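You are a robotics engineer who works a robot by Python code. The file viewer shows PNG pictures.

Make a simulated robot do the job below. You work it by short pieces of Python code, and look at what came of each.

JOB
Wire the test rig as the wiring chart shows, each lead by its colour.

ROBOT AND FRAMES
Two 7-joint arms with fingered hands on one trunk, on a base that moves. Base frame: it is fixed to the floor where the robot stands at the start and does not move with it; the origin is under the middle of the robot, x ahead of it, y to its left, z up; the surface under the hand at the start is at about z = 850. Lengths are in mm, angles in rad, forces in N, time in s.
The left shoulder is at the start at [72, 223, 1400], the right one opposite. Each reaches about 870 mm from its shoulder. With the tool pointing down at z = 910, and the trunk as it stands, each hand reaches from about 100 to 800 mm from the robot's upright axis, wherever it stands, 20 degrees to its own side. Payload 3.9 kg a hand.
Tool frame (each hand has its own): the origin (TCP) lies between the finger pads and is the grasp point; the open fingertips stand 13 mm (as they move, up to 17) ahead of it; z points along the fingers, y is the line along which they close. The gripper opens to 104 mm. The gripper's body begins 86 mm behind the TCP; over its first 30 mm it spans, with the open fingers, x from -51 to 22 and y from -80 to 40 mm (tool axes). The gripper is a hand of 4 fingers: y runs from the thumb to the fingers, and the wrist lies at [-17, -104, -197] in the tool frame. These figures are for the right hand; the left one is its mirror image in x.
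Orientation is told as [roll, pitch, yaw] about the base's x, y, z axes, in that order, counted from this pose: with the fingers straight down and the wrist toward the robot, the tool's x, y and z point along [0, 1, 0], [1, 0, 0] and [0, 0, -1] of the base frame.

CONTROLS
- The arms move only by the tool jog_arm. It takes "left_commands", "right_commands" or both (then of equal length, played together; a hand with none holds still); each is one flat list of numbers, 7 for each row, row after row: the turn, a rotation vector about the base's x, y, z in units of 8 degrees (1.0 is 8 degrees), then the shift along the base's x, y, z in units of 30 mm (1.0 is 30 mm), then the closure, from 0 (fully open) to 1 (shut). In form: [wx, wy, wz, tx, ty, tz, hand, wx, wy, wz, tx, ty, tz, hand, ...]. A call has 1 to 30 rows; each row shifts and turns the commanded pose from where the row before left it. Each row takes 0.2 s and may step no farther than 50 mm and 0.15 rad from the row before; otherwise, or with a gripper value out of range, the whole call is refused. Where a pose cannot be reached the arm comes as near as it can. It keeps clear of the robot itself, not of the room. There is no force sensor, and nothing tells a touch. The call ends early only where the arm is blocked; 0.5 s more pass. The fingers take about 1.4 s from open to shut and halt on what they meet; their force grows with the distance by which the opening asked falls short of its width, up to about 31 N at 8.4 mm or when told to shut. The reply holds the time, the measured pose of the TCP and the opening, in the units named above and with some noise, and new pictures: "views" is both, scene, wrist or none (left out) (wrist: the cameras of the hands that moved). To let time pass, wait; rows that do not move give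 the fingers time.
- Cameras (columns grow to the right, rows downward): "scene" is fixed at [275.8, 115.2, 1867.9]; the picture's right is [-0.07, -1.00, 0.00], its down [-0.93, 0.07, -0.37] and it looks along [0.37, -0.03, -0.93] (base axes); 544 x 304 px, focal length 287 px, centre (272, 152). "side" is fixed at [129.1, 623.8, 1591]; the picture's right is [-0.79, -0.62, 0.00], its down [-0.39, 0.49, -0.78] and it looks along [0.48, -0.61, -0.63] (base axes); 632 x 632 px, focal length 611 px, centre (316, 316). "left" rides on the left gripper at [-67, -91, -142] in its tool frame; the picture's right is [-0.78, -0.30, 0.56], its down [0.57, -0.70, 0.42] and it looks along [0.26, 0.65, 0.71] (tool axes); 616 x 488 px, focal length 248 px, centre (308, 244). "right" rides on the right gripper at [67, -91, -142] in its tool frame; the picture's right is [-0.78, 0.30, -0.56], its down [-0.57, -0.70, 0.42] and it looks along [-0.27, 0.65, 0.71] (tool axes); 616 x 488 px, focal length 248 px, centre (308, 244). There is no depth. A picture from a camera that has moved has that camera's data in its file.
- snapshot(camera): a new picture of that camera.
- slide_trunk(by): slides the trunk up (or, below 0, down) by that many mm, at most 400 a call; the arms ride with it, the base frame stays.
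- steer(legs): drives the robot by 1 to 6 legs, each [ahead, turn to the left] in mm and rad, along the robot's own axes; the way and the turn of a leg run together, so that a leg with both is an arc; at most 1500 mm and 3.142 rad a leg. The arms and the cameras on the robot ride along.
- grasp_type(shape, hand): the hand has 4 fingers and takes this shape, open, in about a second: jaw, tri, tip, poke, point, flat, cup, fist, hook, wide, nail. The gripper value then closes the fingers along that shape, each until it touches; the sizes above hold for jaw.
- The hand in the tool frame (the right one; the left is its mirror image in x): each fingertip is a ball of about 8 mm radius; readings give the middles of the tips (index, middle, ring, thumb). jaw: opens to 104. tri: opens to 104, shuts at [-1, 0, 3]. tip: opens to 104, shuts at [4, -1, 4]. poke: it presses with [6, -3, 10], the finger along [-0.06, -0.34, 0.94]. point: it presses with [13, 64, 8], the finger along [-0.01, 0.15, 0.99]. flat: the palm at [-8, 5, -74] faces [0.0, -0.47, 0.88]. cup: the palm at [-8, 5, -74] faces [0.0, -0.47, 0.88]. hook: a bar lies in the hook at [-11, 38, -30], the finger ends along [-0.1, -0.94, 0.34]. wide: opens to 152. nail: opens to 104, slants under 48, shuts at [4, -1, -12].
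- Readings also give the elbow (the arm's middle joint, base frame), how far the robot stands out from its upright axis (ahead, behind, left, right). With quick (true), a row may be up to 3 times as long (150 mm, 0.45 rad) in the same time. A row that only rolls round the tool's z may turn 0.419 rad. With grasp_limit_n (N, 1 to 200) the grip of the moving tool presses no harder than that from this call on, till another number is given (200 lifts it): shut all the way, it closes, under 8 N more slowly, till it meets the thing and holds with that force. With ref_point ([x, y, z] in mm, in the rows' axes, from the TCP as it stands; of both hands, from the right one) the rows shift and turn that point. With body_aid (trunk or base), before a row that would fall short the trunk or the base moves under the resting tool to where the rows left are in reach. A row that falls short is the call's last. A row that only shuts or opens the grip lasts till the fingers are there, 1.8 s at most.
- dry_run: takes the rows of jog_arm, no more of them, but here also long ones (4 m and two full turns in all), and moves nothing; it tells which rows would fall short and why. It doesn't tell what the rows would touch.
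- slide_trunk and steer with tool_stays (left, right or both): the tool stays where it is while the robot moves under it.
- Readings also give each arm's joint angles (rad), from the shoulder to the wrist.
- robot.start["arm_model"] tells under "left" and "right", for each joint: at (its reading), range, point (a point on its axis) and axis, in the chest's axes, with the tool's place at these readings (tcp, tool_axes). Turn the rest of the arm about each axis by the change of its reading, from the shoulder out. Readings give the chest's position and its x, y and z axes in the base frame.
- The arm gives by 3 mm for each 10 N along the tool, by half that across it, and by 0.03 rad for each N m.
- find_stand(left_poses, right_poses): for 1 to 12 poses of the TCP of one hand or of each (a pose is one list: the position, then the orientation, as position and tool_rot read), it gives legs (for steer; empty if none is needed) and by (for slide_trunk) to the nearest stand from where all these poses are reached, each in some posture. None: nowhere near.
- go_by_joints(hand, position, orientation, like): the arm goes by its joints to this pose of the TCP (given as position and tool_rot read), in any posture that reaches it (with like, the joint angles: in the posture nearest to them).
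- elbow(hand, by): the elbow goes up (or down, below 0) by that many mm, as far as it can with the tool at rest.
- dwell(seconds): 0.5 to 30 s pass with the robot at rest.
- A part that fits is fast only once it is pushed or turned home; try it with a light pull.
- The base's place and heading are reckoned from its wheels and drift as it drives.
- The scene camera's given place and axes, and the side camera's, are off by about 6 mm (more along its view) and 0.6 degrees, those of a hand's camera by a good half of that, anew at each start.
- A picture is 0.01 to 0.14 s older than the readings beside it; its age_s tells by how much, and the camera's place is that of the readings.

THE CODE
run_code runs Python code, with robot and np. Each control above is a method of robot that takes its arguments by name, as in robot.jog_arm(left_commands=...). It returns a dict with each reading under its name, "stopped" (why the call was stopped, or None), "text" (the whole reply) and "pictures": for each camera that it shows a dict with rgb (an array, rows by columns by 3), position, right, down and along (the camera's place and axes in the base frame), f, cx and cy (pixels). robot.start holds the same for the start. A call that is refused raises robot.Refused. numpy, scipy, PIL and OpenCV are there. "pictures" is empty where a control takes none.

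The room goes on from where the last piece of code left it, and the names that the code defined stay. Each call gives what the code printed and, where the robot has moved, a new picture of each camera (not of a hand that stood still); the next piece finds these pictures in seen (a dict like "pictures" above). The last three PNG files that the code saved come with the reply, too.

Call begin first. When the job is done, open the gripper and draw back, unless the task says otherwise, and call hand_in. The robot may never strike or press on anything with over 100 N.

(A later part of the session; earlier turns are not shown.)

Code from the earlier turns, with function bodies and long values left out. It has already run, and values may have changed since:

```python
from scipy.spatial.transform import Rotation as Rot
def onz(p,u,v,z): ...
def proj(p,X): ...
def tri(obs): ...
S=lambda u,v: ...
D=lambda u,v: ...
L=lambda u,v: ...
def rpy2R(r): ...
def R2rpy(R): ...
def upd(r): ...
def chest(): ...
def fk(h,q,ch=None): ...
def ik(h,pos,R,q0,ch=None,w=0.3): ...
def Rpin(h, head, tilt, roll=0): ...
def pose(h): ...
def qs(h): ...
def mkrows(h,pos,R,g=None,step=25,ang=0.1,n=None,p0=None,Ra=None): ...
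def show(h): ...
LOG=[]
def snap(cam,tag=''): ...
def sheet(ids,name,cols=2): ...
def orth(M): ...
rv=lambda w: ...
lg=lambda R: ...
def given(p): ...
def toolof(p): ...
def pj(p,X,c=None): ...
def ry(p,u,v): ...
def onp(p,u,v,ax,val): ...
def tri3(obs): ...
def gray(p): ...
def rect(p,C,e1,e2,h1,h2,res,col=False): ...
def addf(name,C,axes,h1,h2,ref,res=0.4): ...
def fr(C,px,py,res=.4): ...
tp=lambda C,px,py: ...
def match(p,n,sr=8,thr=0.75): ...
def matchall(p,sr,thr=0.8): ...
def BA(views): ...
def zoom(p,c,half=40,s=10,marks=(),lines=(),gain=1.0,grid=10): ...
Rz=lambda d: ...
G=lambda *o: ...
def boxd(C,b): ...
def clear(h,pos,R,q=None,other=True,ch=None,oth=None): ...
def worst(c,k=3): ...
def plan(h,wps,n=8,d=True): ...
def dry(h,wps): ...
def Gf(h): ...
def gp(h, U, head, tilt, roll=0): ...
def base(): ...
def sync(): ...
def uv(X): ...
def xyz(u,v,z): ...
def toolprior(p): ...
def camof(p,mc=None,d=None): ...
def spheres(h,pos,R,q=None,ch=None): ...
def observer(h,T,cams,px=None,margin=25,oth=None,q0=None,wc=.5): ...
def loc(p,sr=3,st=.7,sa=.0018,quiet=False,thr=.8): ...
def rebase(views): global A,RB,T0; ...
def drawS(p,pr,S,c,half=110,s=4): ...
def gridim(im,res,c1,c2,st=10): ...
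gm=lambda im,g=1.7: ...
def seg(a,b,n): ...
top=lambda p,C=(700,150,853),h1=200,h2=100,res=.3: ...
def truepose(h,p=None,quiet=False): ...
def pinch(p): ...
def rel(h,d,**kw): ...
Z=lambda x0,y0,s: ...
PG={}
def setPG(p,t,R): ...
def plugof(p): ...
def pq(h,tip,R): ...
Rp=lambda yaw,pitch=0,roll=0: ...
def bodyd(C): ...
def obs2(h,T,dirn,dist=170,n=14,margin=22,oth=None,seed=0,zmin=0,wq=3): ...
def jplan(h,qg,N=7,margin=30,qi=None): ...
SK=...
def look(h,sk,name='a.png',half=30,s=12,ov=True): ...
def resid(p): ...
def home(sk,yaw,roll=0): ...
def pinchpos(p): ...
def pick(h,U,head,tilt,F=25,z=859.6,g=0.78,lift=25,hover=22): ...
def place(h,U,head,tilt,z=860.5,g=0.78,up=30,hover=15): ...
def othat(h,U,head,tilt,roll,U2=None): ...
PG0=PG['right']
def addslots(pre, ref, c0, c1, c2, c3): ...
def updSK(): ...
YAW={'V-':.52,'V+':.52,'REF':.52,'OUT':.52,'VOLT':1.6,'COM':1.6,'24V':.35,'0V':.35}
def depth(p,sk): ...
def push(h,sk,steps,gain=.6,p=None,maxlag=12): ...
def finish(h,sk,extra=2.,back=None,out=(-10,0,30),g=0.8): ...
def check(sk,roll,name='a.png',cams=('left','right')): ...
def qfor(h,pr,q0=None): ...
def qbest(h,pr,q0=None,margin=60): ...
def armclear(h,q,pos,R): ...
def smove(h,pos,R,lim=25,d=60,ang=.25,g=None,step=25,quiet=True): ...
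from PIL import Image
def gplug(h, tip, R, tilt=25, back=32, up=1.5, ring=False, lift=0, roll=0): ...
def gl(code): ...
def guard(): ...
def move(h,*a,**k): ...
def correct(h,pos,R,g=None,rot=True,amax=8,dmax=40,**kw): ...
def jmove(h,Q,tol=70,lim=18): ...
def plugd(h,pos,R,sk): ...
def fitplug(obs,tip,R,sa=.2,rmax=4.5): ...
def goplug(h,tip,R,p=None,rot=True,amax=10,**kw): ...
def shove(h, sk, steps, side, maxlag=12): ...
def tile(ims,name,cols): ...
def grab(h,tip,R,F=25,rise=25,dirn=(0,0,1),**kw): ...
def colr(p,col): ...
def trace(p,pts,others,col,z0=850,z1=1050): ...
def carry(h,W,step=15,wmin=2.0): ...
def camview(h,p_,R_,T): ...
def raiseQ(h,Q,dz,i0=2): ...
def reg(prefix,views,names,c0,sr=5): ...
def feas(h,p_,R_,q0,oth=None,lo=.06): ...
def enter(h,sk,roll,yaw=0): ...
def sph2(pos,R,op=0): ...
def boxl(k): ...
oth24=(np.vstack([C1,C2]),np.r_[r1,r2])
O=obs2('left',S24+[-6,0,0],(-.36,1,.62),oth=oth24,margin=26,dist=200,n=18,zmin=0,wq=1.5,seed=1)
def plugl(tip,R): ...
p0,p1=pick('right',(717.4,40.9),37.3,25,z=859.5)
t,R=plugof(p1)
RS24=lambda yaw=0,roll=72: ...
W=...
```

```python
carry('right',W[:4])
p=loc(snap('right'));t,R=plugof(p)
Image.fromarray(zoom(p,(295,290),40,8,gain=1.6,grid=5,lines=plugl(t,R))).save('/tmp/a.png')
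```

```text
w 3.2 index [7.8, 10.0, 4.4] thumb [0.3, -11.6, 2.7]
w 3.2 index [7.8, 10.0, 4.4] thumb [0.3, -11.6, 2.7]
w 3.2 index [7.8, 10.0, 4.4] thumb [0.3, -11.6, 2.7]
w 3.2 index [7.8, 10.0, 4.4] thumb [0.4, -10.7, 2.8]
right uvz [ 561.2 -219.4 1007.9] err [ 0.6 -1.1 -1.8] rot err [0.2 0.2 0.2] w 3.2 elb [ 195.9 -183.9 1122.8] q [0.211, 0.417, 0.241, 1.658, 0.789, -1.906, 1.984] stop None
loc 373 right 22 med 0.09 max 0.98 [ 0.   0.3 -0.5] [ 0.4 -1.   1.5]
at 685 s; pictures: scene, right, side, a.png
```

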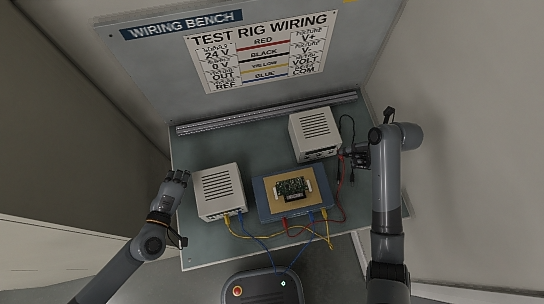

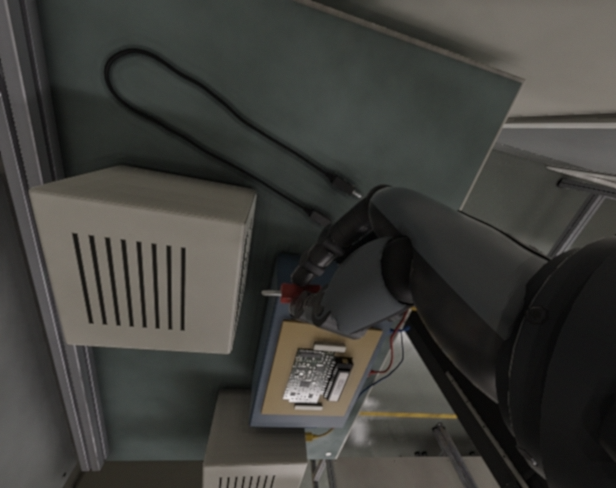

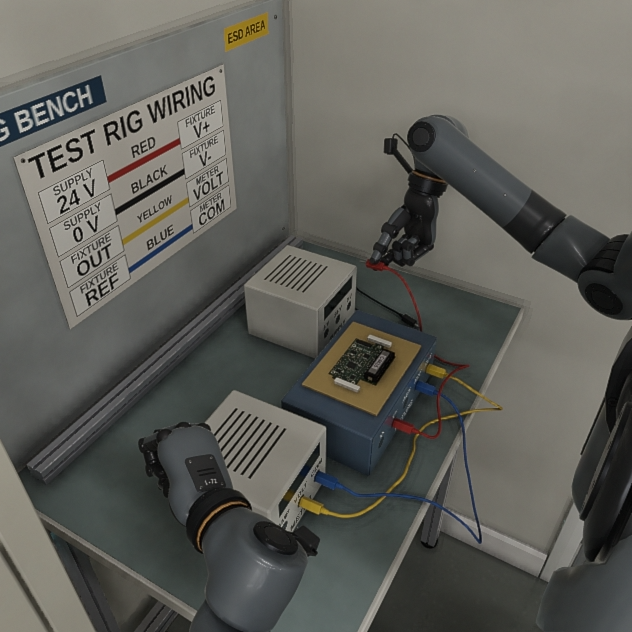

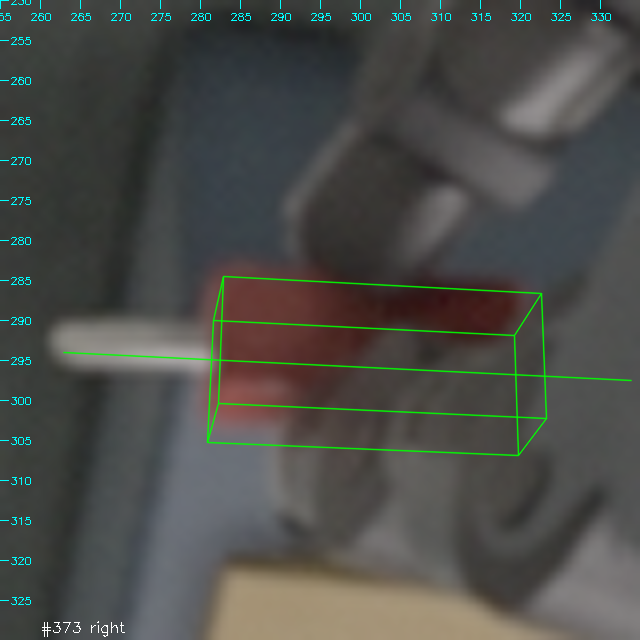

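```python
for i,(p_,R_,q_) in enumerate(O): print(i,uv(p_).round(),q_.round(2).tolist(),camview('left',p_,R_,SK['24V']+[-15,0,0]),worst(clear('left',p_,R_,q_)),worst(clear('left',p_,R_,q_,oth=oth24)))
pos,Rt=pq('right',SK['24V']+[-17,-25,60],RS24(5,68));q_,e=ik('right',pos,Rt,qs('right'));othA=spheres('right',pos,Rt,q_)
print([worst(clear('left',*o_,oth=othA)) for o_ in O])
```

```text
0 [ 623. -164. 1059.] [0.87, 0.06, -1.1, 0.98, -2.54, -0.12, 1.65] (array([ 544.,  -10., 1006.]), array([472.,  84.])) [(21.1, 'arm', 6), (26.0, 'pcb', 38), (47.0, 'fix', 38)] [(26.0, 'pcb', 38), (47.0, 'fix', 38), (52.7, 'arm', 6)]
1 [ 591. -168. 1062.] [0.91, 0.1, -1.24, 1.03, -2.37, -0.2, 1.38] (array([ 538.,   -4., 1006.]), array([465.,  88.])) [(16.4, 'arm', 4), (25.9, 'pcb', 38), (46.9, 'fix', 38)] [(25.9, 'pcb', 38), (46.9, 'fix', 38), (50.0, 'arm', 5)]
2 [ 618. -150. 1066.] [0.87, 0.11, -1.22, 1.01, -2.02, -0.24, 1.24] (array([ 534.,   -1., 1006.]), array([480.,  81.])) [(26.0, 'pcb', 38), (33.0, 'arm', 6), (47.0, 'fix', 38)] [(26.0, 'pcb', 38), (47.0, 'fix', 38), (65.5, 'arm', 6)]
3 [ 622. -147. 1059.] [0.68, 0.02, -0.92, 1.07, -2.55, -0.02, 1.41] (array([ 529.,   -0., 1007.]), array([455.,  88.])) [(27.4, 'pcb', 38), (32.3, 'arm', 6), (48.4, 'fix', 38)] [(27.4, 'pcb', 38), (48.4, 'fix', 38), (61.1, 'arm', 6)]
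[[(26.0, 'pcb', 38), (47.0, 'fix', 38), (53.6, 'arm', 6)], [(25.9, 'pcb', 38), (46.9, 'fix', 38), (49.6, 'arm', 5)], [(26.0, 'pcb', 38), (47.0, 'fix', 38), (66.2, 'arm', 6)], [(27.4, 'pcb', 38), (48.4, 'fix', 38), (62.3, 'arm', 6)]]
at 685 s; pictures: none, as the robot has not moved
```

```python
carry('right',W[4:5],step=10)
print(worst(clear('right',*pose('right'),qs('right'))))
Q4=jplan('left',O[2][2].copy(),N=7,margin=35)
```

```text
w 3.3 index [7.7, 9.4, 4.2] thumb [-0.4, -12.0, 2.8]
right uvz [ 565.4 -209.   952.6] err [ 1.4  0.5 -0.7] rot err [ 0.2 -0.2  0.6] w 3.3 elb [ 210.8 -189.7 1129.6] q [0.253, 0.443, 0.232, 1.365, 0.981, -1.794, 1.857] stop None
[(29.4, 'wall', 37), (34.6, 'fix', 0), (34.8, 'sup', 1)]
  [ 634.  235. 1030.] elb [ 220.  582. 1166.] [(31.1, 'met', 1), (52.3, 'cab', 43)]
  [ 656.  177. 1053.] elb [ 255.  550. 1154.] [(32.7, 'met', 38), (53.4, 'cab', 42)]
  [ 668.  118. 1069.] elb [ 287.  516. 1148.] [(34.7, 'met', 38), (46.5, 'cab', 41)]
  [ 671.   58. 1080.] elb [ 316.  481. 1149.] [(34.8, 'met', 38), (40.4, 'cab', 41)]
  [ 666.   -1. 1087.] elb [ 341.  444. 1154.] [(33.9, 'met', 38), (44.5, 'cab', 41)]
  [ 654.  -58. 1089.] elb [ 360.  408. 1164.] [(40.5, 'pcb', 38), (42.2, 'met', 38)]
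  [ 637. -109. 1083.] elb [ 373.  372. 1177.] [(34.9, 'pcb', 38), (45.9, 'cab', 40)]
  [ 618. -149. 1066.] elb [ 380.  339. 1189.] [(25.5, 'pcb', 38), (46.5, 'fix', 38)]
every row is in reach
at 687 s; pictures: scene, right, side
```

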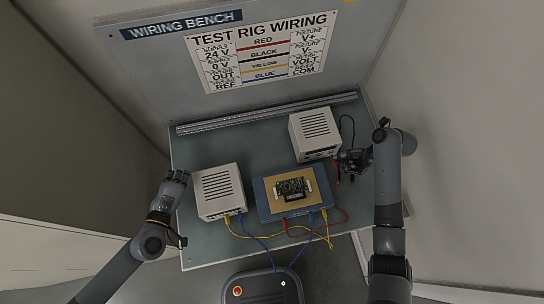

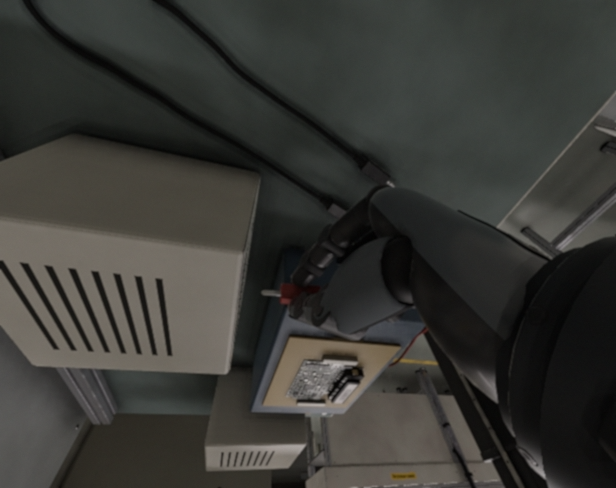

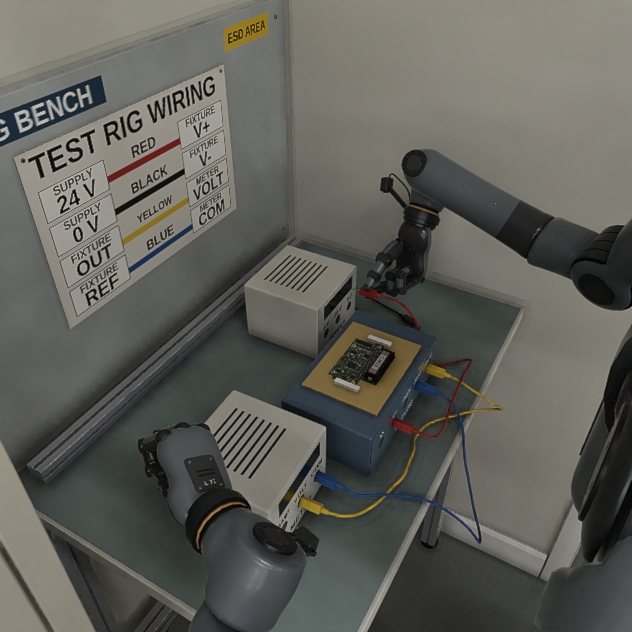

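```python
jmove('left',Q4)
a,p=look('right','24V','/tmp/a.png',half=40,s=9)
```

```text
left uvz [ 617.3 -150.2 1066.6] err [-0.4 -0.8 -0.6] rot err [ 0.4  0.  -0.1] w 22.0 elb [ 381.4  337.4 1192.3] q [0.873, 0.11, -1.229, 1.011, -2.012, -0.237, 1.229] stop None
[(27.6, 'pcb', 38), (48.6, 'fix', 38), (66.4, 'arm', 6)]
loc 374 left 10 med 0.25 max 0.56 [ 0.1 -0.7  0.8] [-1.3 -1.   0.5]
loc 375 right 11 med 0.10 max 0.24 [-0.5 -0.3  0. ] [-0.7  2.2  1.8]
tip [ 596.  -200.5  950.7] tip-socket [-17.2 -25.8  58.9] rpy [67.9 -0.1  5.8] w 3.5
at 695 s; pictures: scene, left, side, a.png
```

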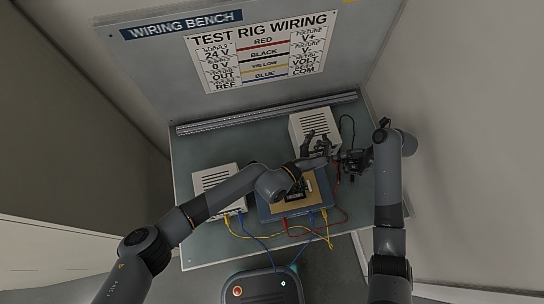

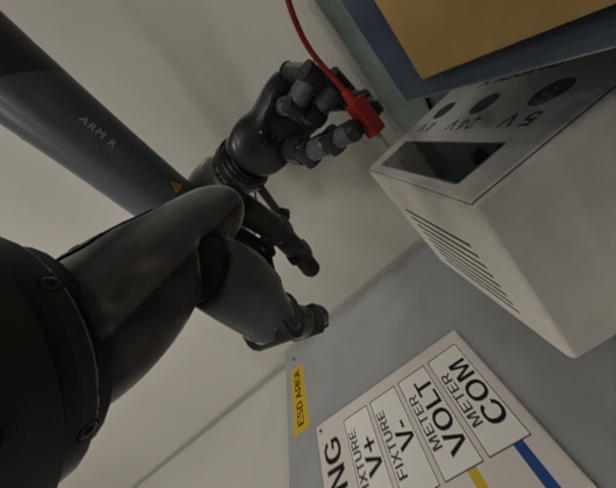

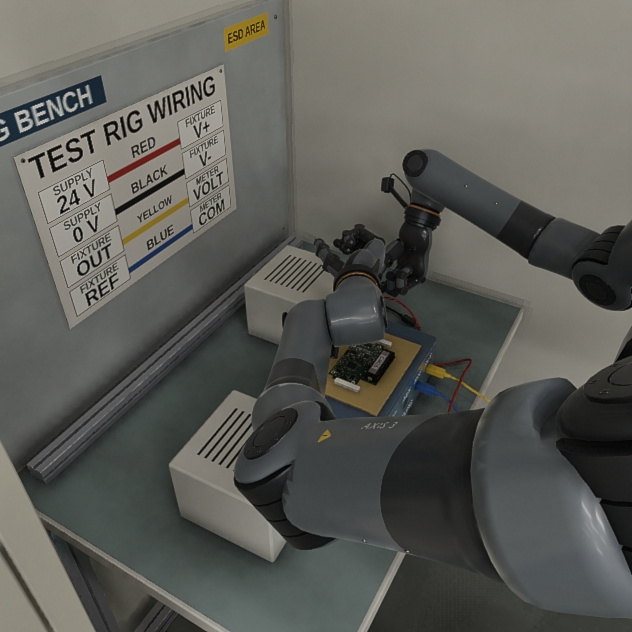

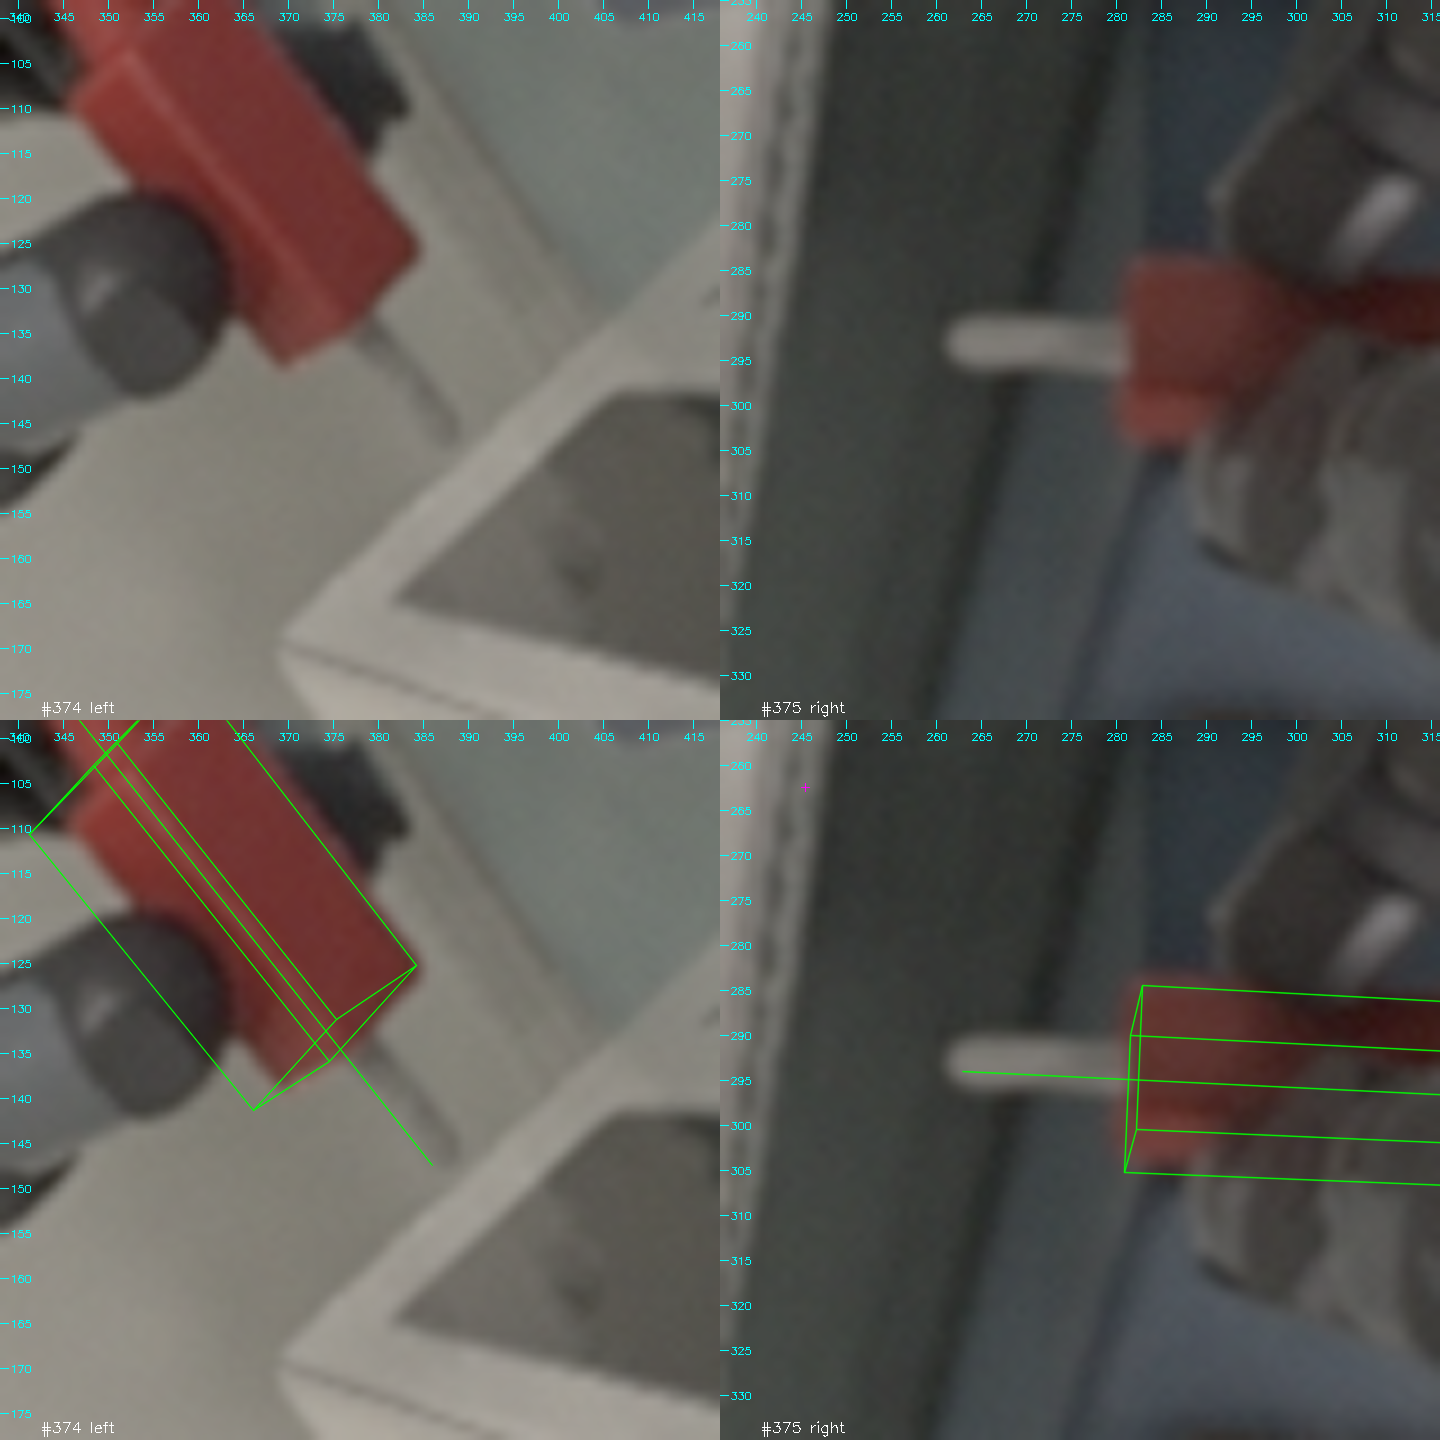

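```python
Image.fromarray(zoom(a,(367,120),34,14,gain=1.6,grid=5)).save('/tmp/a.png')
Image.fromarray(zoom(a,(475,100),70,7,gain=1.8,grid=10,marks=[SK['24V'],SK['0V']],lines=boxl('fix')+boxl('sup'))).save('/tmp/b.png')
print([(o[0] if isinstance(o,(tuple,list)) else o) for o in a['obs']])
```

```text
['s_5V', 's_l5V', 's_24V', 's_0V', 's_d0', 's_d1', 'f_b1', 'c_j', 'c_k', 'c_l']
at 695 s; pictures: a.png, b.png
```

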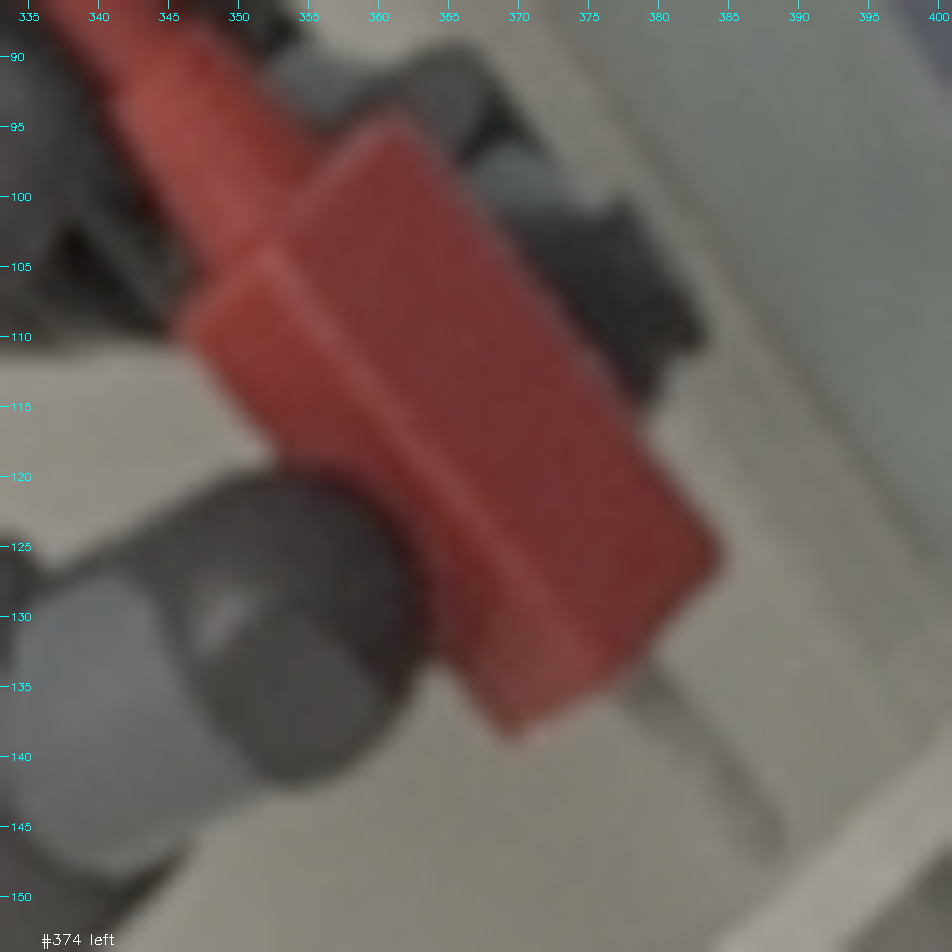

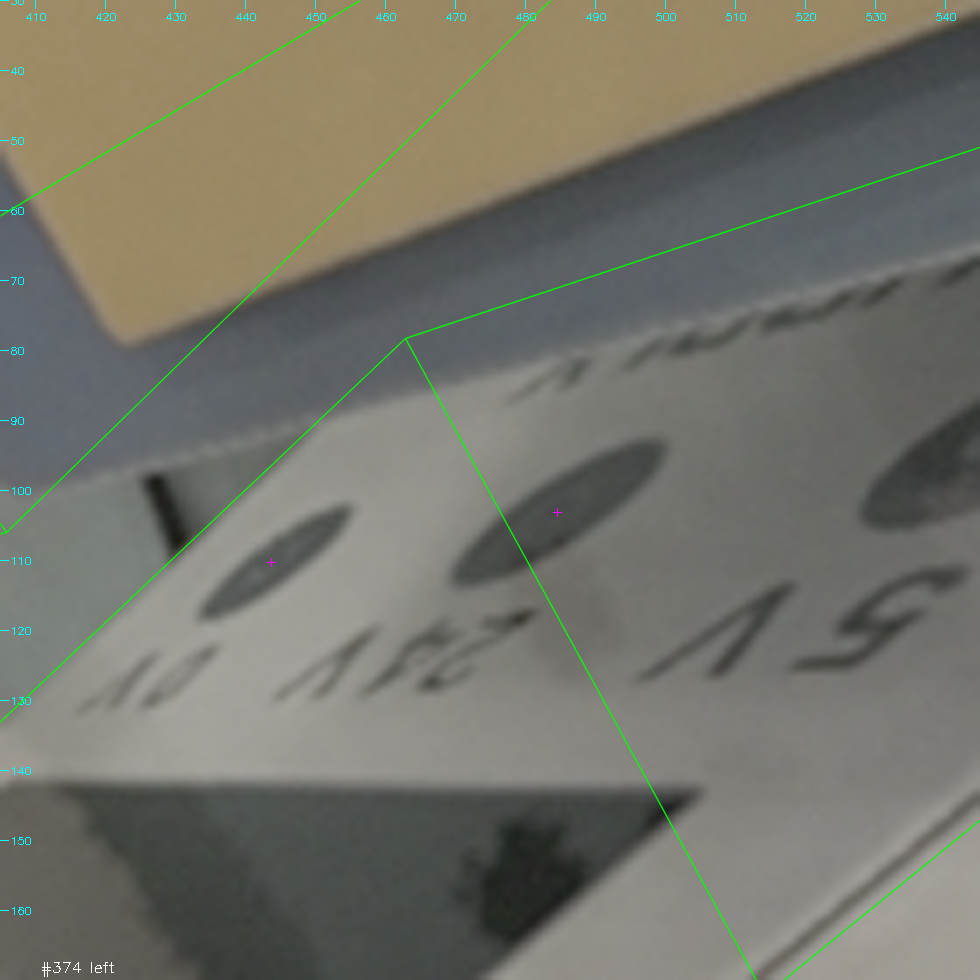

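```python
t,R=plugof(p)
ob=[(a,'flt',369.6,138.8),(a,'frb',384.6,125.8),(a,'rlt',345.4,109.5),(a,'rlb',352.3,103.9),(a,'rrb',361,93.8),(a,'lb',372.5,129.8),(a,'tip',388.5,147.4),
    (p,'tip',261.2,292.9),(p,'axis',278,293.7),(p,'frt',281.8,283.2),(p,'flb',280.3,304.2),(p,'rt',292,283.7)]
t,R=fitplug(ob,t,R);setPG(p,t,R)
print(t-SK['24V'])
c=lambda x:pj(x,t+R@[-20,0,0])
tile([zoom(x,c(x),34,10,lines=plugl(t,R),gain=1.6,grid=5) for x in (a,p)],'/tmp/a.png',2)
print('pinch in plug frame',R.T@(pinchpos(p)-t))
for d_,yw in((-10,5),(-3,5),(3,5),(7,3),(10,1),(14,0)):
  for ro in (66,72,78):
    pos,Rt=pq('right',SK['24V']+[d_,0,0],RS24(yw,ro));q_,e=ik('right',pos,Rt,qs('right'));print(d_,yw,ro,round(e,1),worst(clear('right',pos,Rt,q_),4))
```

```text
plug tip [ 597.2 -199.9  949.3] roll,pitch(down+),yaw [71.  -0.7  6.1] res [[-0.8, 1.6], [1.8, -0.6], [-0.6, 0.4], [-1.1, -0.9], [0.7, -1.2], [0.7], [0.0, -0.1], [0.0, -0.1], [0.4], [-0.4, 0.3], [-0.6, -0.7], [-0.4]]
[-16.  -25.2  57.5]
pinch in plug frame [-29.2   0.2   5.9]
-10 5 66 0.0 [(-0.4, 'fix', 1), (14.3, 'table', 6), (29.9, 'sup', 12), (39.6, 'pcb', 1)]
-10 5 72 0.0 [(1.3, 'fix', 1), (9.5, 'table', 6), (29.7, 'sup', 12), (41.3, 'pcb', 1)]
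-10 5 78 0.0 [(2.9, 'fix', 1), (5.0, 'table', 6), (29.4, 'sup', 12), (36.0, 'wall', 37)]
-3 5 66 0.0 [(2.2, 'fix', 1), (14.3, 'table', 6), (22.9, 'sup', 12), (41.5, 'pcb', 1)]
-3 5 72 0.0 [(3.6, 'fix', 1), (9.5, 'table', 6), (22.7, 'sup', 12), (43.1, 'pcb', 1)]
-3 5 78 0.0 [(5.0, 'fix', 1), (5.0, 'table', 6), (22.4, 'sup', 12), (36.0, 'wall', 37)]
3 5 66 0.0 [(6.9, 'fix', 1), (14.3, 'table', 6), (16.9, 'sup', 12), (43.8, 'pcb', 1)]
3 5 72 0.0 [(7.9, 'fix', 1), (9.5, 'table', 6), (16.7, 'sup', 12), (45.4, 'pcb', 1)]
3 5 78 0.0 [(5.0, 'table', 6), (9.1, 'fix', 1), (16.4, 'sup', 12), (36.0, 'wall', 37)]
7 3 66 0.0 [(10.0, 'fix', 1), (13.2, 'sup', 1), (14.3, 'table', 6), (44.8, 'pcb', 1)]
7 3 72 0.0 [(9.5, 'table', 6), (10.8, 'fix', 1), (13.1, 'sup', 1), (46.3, 'pcb', 1)]
7 3 78 0.0 [(5.0, 'table', 6), (11.6, 'fix', 1), (13.0, 'sup', 1), (38.8, 'wall', 37)]
10 1 66 0.0 [(10.2, 'sup', 1), (12.5, 'fix', 1), (14.3, 'table', 6), (45.6, 'pcb', 1)]
10 1 72 0.0 [(9.5, 'table', 6), (10.1, 'sup', 1), (13.1, 'fix', 1), (47.0, 'pcb', 1)]
10 1 78 0.0 [(5.0, 'table', 6), (10.1, 'sup', 1), (13.7, 'fix', 1), (41.8, 'wall', 37)]
14 0 66 0.0 [(6.2, 'sup', 1), (14.3, 'table', 6), (15.8, 'fix', 11), (47.5, 'pcb', 1)]
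14 0 72 0.0 [(6.2, 'sup', 1), (9.5, 'table', 6), (16.7, 'fix', 1), (48.8, 'pcb', 1)]
14 0 78 0.0 [(5.0, 'table', 6), (6.2, 'sup', 1), (17.2, 'fix', 1), (43.3, 'wall', 37)]
at 695 s; pictures: a.png
```

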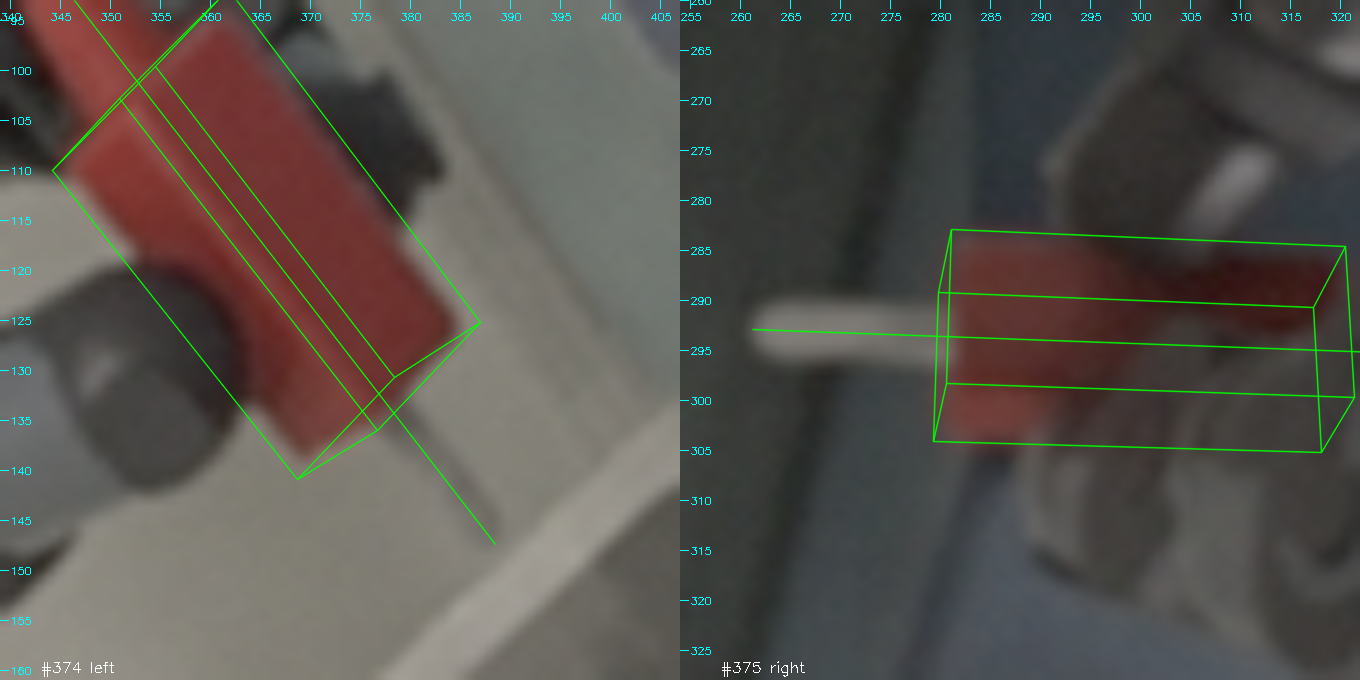

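```python
o_,Gm=Gf('right');print(o_,'PG0 pinch',PG0[1].T@(o_-PG0[0]),'now',PG['right'][1].T@(o_-PG['right'][0]))
tile([zoom(LOG[i],(293,290),36,7,gain=1.6,grid=5) for i in (335,341,375)]+[zoom(LOG[336],pj(LOG[336],plugof(LOG[337])[0]+[-20,0,0]),36,7,gain=1.6,grid=5),zoom(LOG[340],pj(LOG[340],plugof(LOG[341])[0]+[-20,0,0]),36,7,gain=1.6,grid=5),zoom(a,(365,120),36,7,gain=1.6,grid=5)],'/tmp/a.png',3)
```

```text
[ 3.9 -1.   3.5] PG0 pinch [-30.4  -1.6   5. ] now [-29.2   0.2   5.9]
at 695 s; pictures: a.png
```

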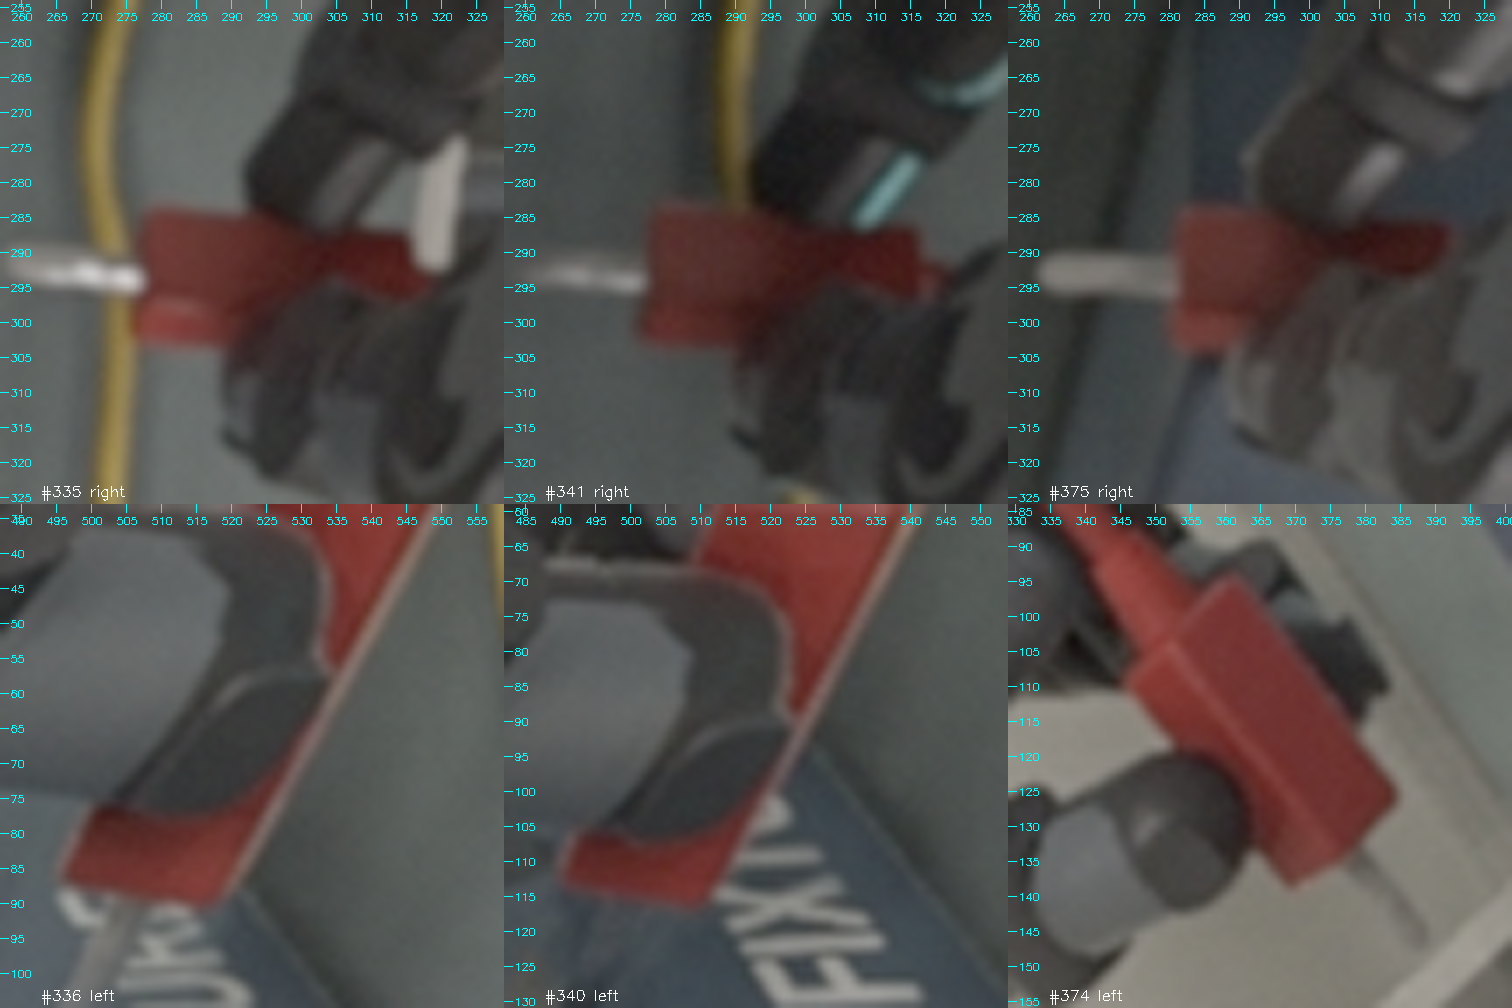

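```python
goplug('right',SK['24V']+[-10,-18,30],RS24(5,74))
goplug('right',SK['24V']+[-7,-10,3],RS24(5,74))
a,p=look('right','24V','/tmp/a.png',half=40,s=9)
Image.fromarray(zoom(p,(300,290),100,5,gain=1.8,grid=10,lines=boxl('fix'))).save('/tmp/b.png')
print(worst(clear('right',*pose('right'),qs('right')),4))
```

```text
loc 376 right 11 med 0.10 max 0.23 [-0.5 -0.3  0. ] [-0.7  2.3  1.8]
step [  5.9   7.5 -27.4] [ 2.9  1.  -0.8]
loc 377 right 11 med 0.08 max 0.88 [ 0.1 -0.1  0.1] [-0.1 -0.2  2.4]
step [  2.7   7.5 -26.2] [-0.2 -0.2  0.1]
loc 378 left 10 med 0.45 max 1.02 [ 0.1 -0.7  0.7] [-0.3 -0.8  1.8]
loc 379 right 4 med 0.11 max 0.14 [-0.2  0.3  0.8] [0.9 1.3 0.7]
tip [ 605.9 -184.6  895.9] tip-socket [-7.2 -9.8  4.1] rpy [74.1 -0.2  5.3] w 3.5
[(11.0, 'table', 6), (11.7, 'fix', 1), (26.6, 'sup', 12), (37.1, 'wall', 37)]
at 698 s; pictures: scene, right, side, a.png, b.png
```

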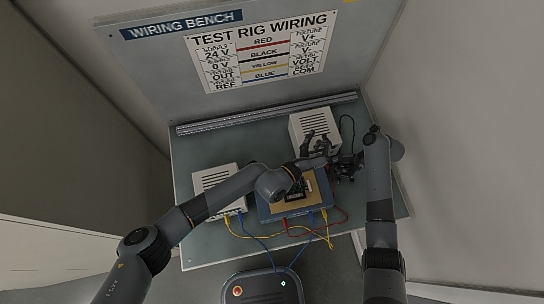

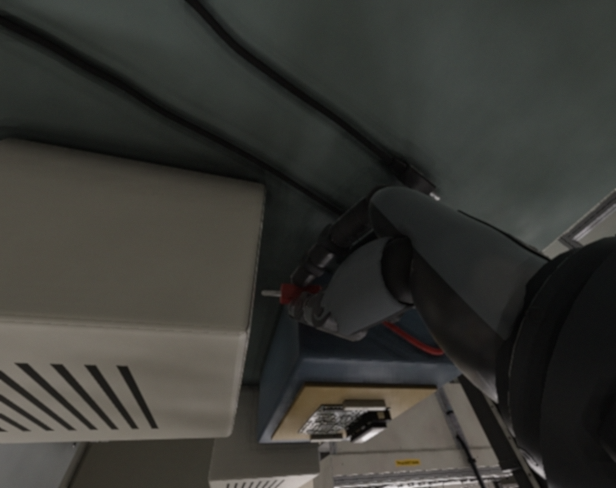

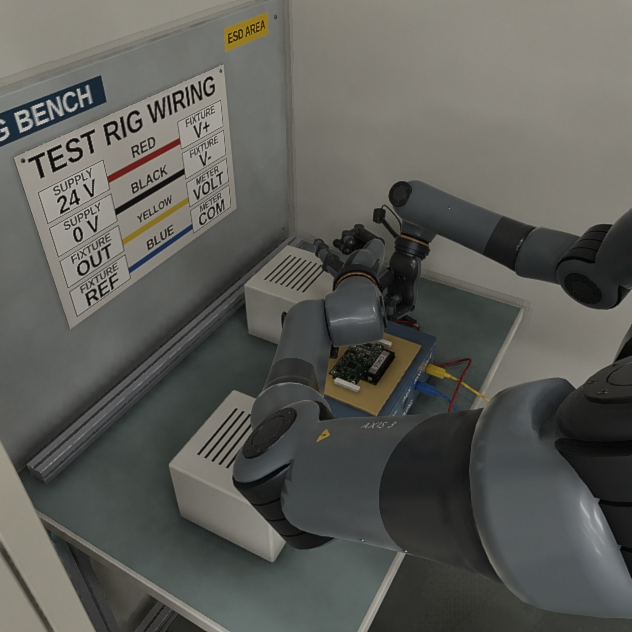

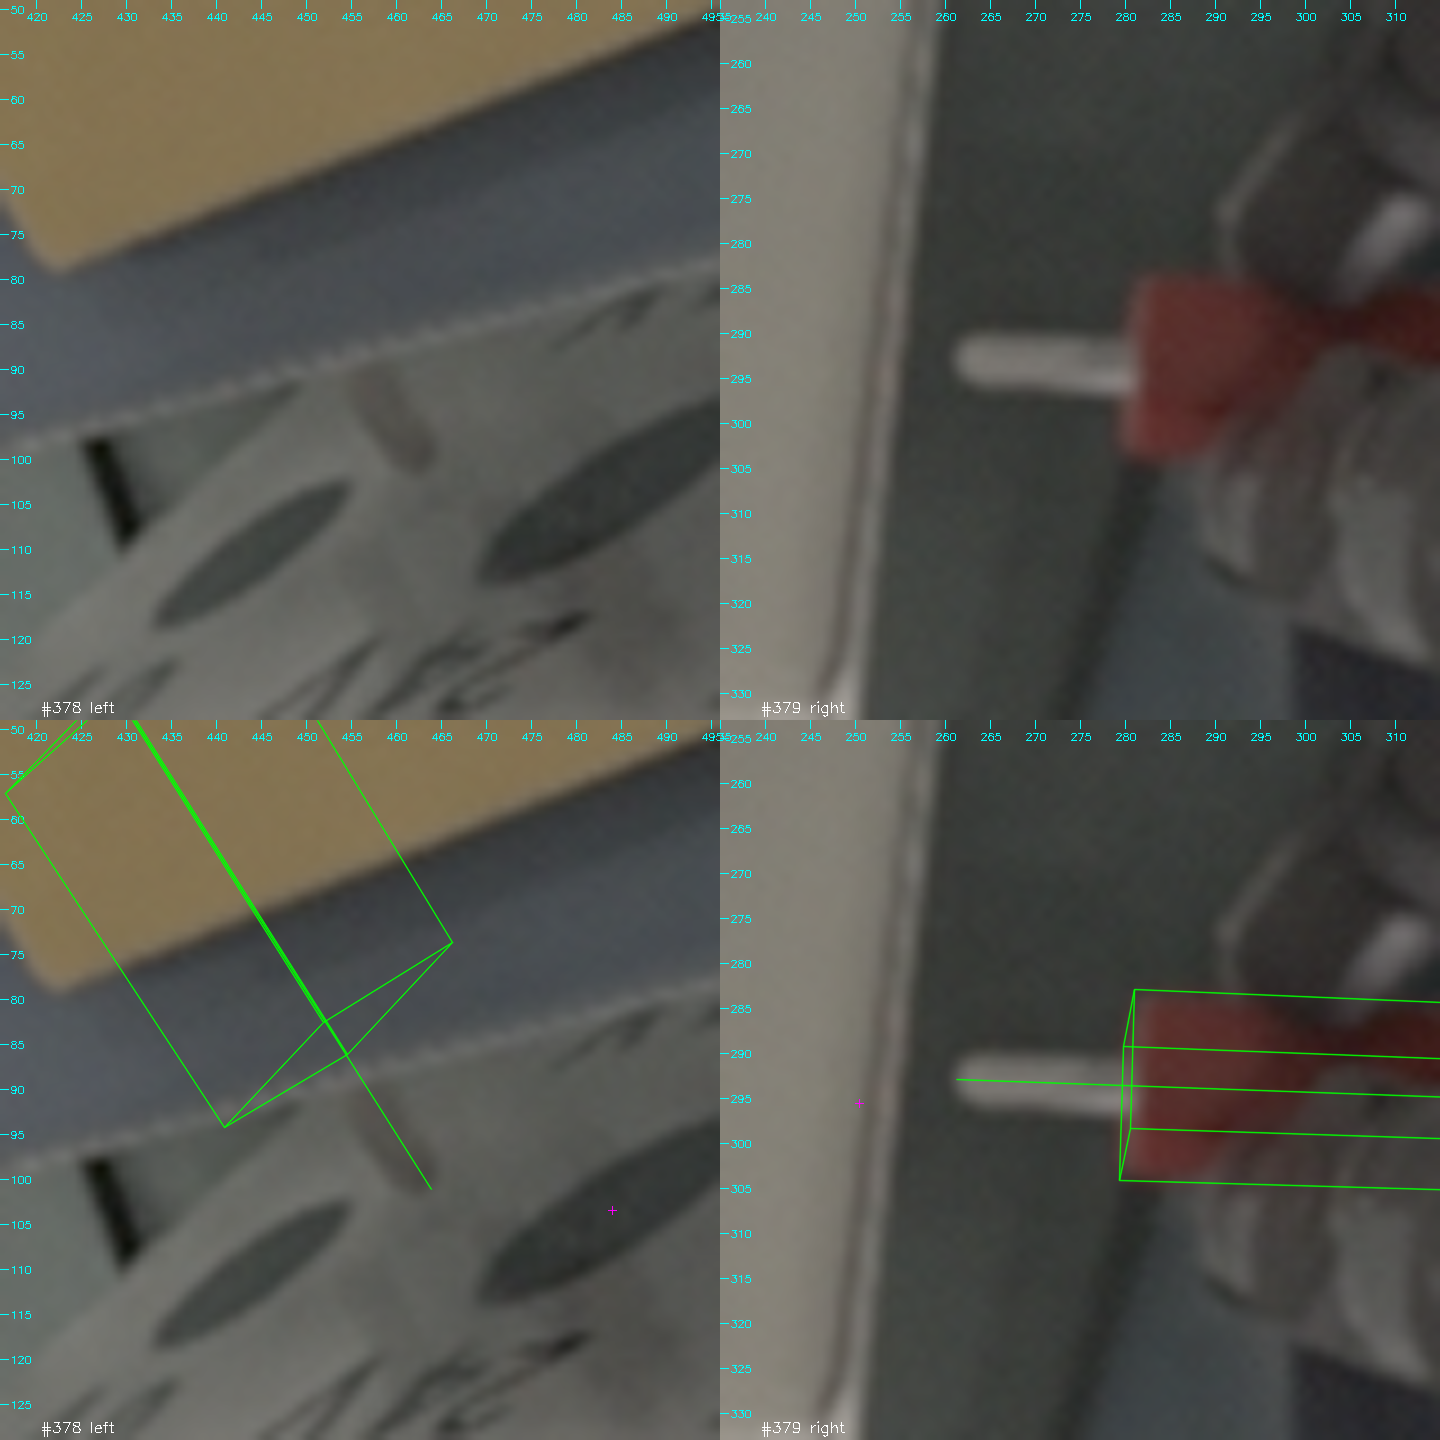

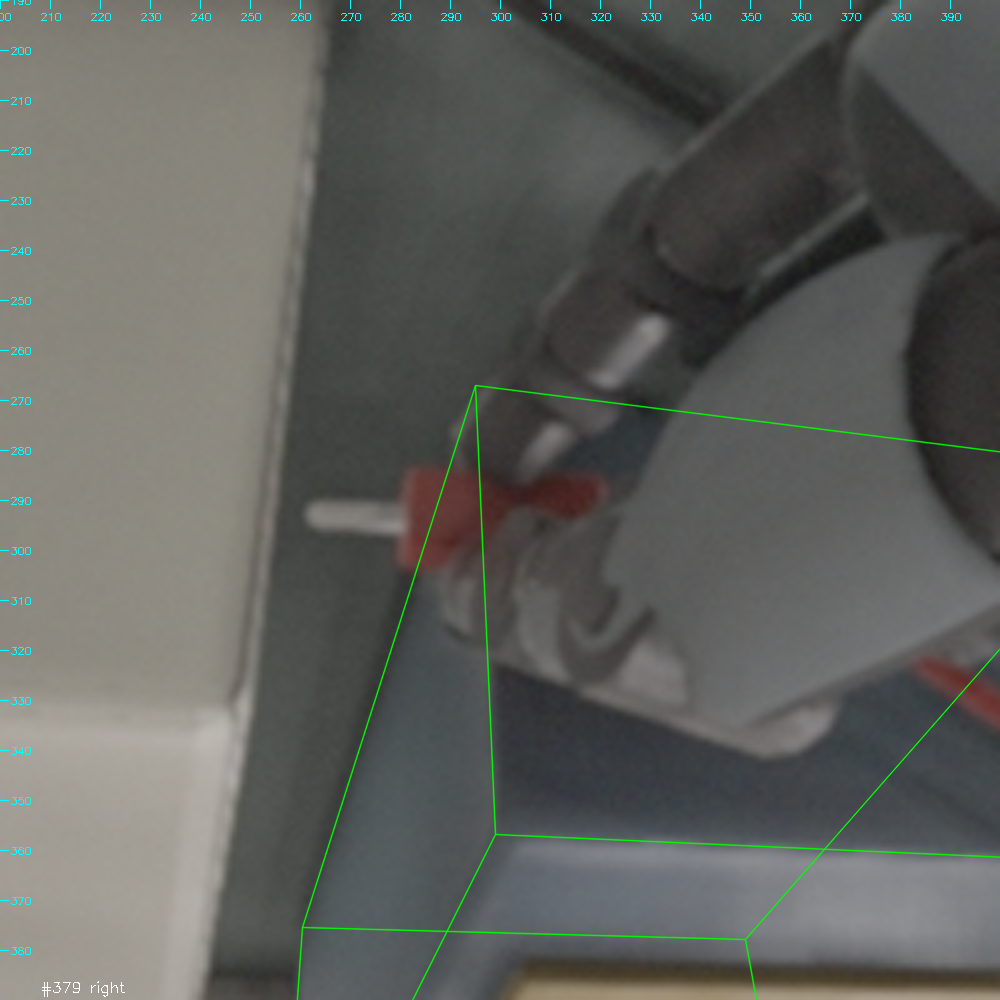

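```python
goplug('right',SK['24V']+[-4.5,-4,0],RS24(6,74))
goplug('right',SK['24V']+[-3.5,0,0],RS24(6,74),rot=False)
a,p=look('right','24V','/tmp/a.png',half=25,s=14)
print(a['obs'].keys() if hasattr(a['obs'],'keys') else a['obs'],p['obs'])
```

```text
loc 380 right 4 med 0.12 max 0.14 [-0.3  0.1  0.8] [0.8 1.3 0.8]
step [ 3.   5.3 -4. ] [-0.1  0.2  1.1]
loc 381 right 4 med 0.20 max 0.31 [-0.1 -0.2  1.1] [0.8 1.3 2.2]
step [0.7 4.1 0.7] [0. 0. 0.]
loc 382 left 11 med 0.36 max 1.75 [-0.3 -0.7  0.1] [-1.1 -0.6  1.3]
loc 383 right 4 med 0.08 max 0.15 [0.4 0.2 0.8] [-0.2  0.7  0.8]
tip [ 610.2 -175.   892.1] tip-socket [-3.  -0.2  0.3] rpy [73.7  0.1  6.6] w 3.5
dict_keys(['s_5V', 's_l5V', 's_24V', 's_0V', 's_l0V', 's_d0', 's_d1', 'f_b1', 'c_j', 'c_k', 'c_l']) {'s_t2': array([121.4, 365.5]), 'f_b1': array([311.2, 386.6]), 's_s10': array([131. , 365.5]), 's_s11': array([ 58.2, 363.6])}
at 699 s; pictures: scene, right, side, a.png
```

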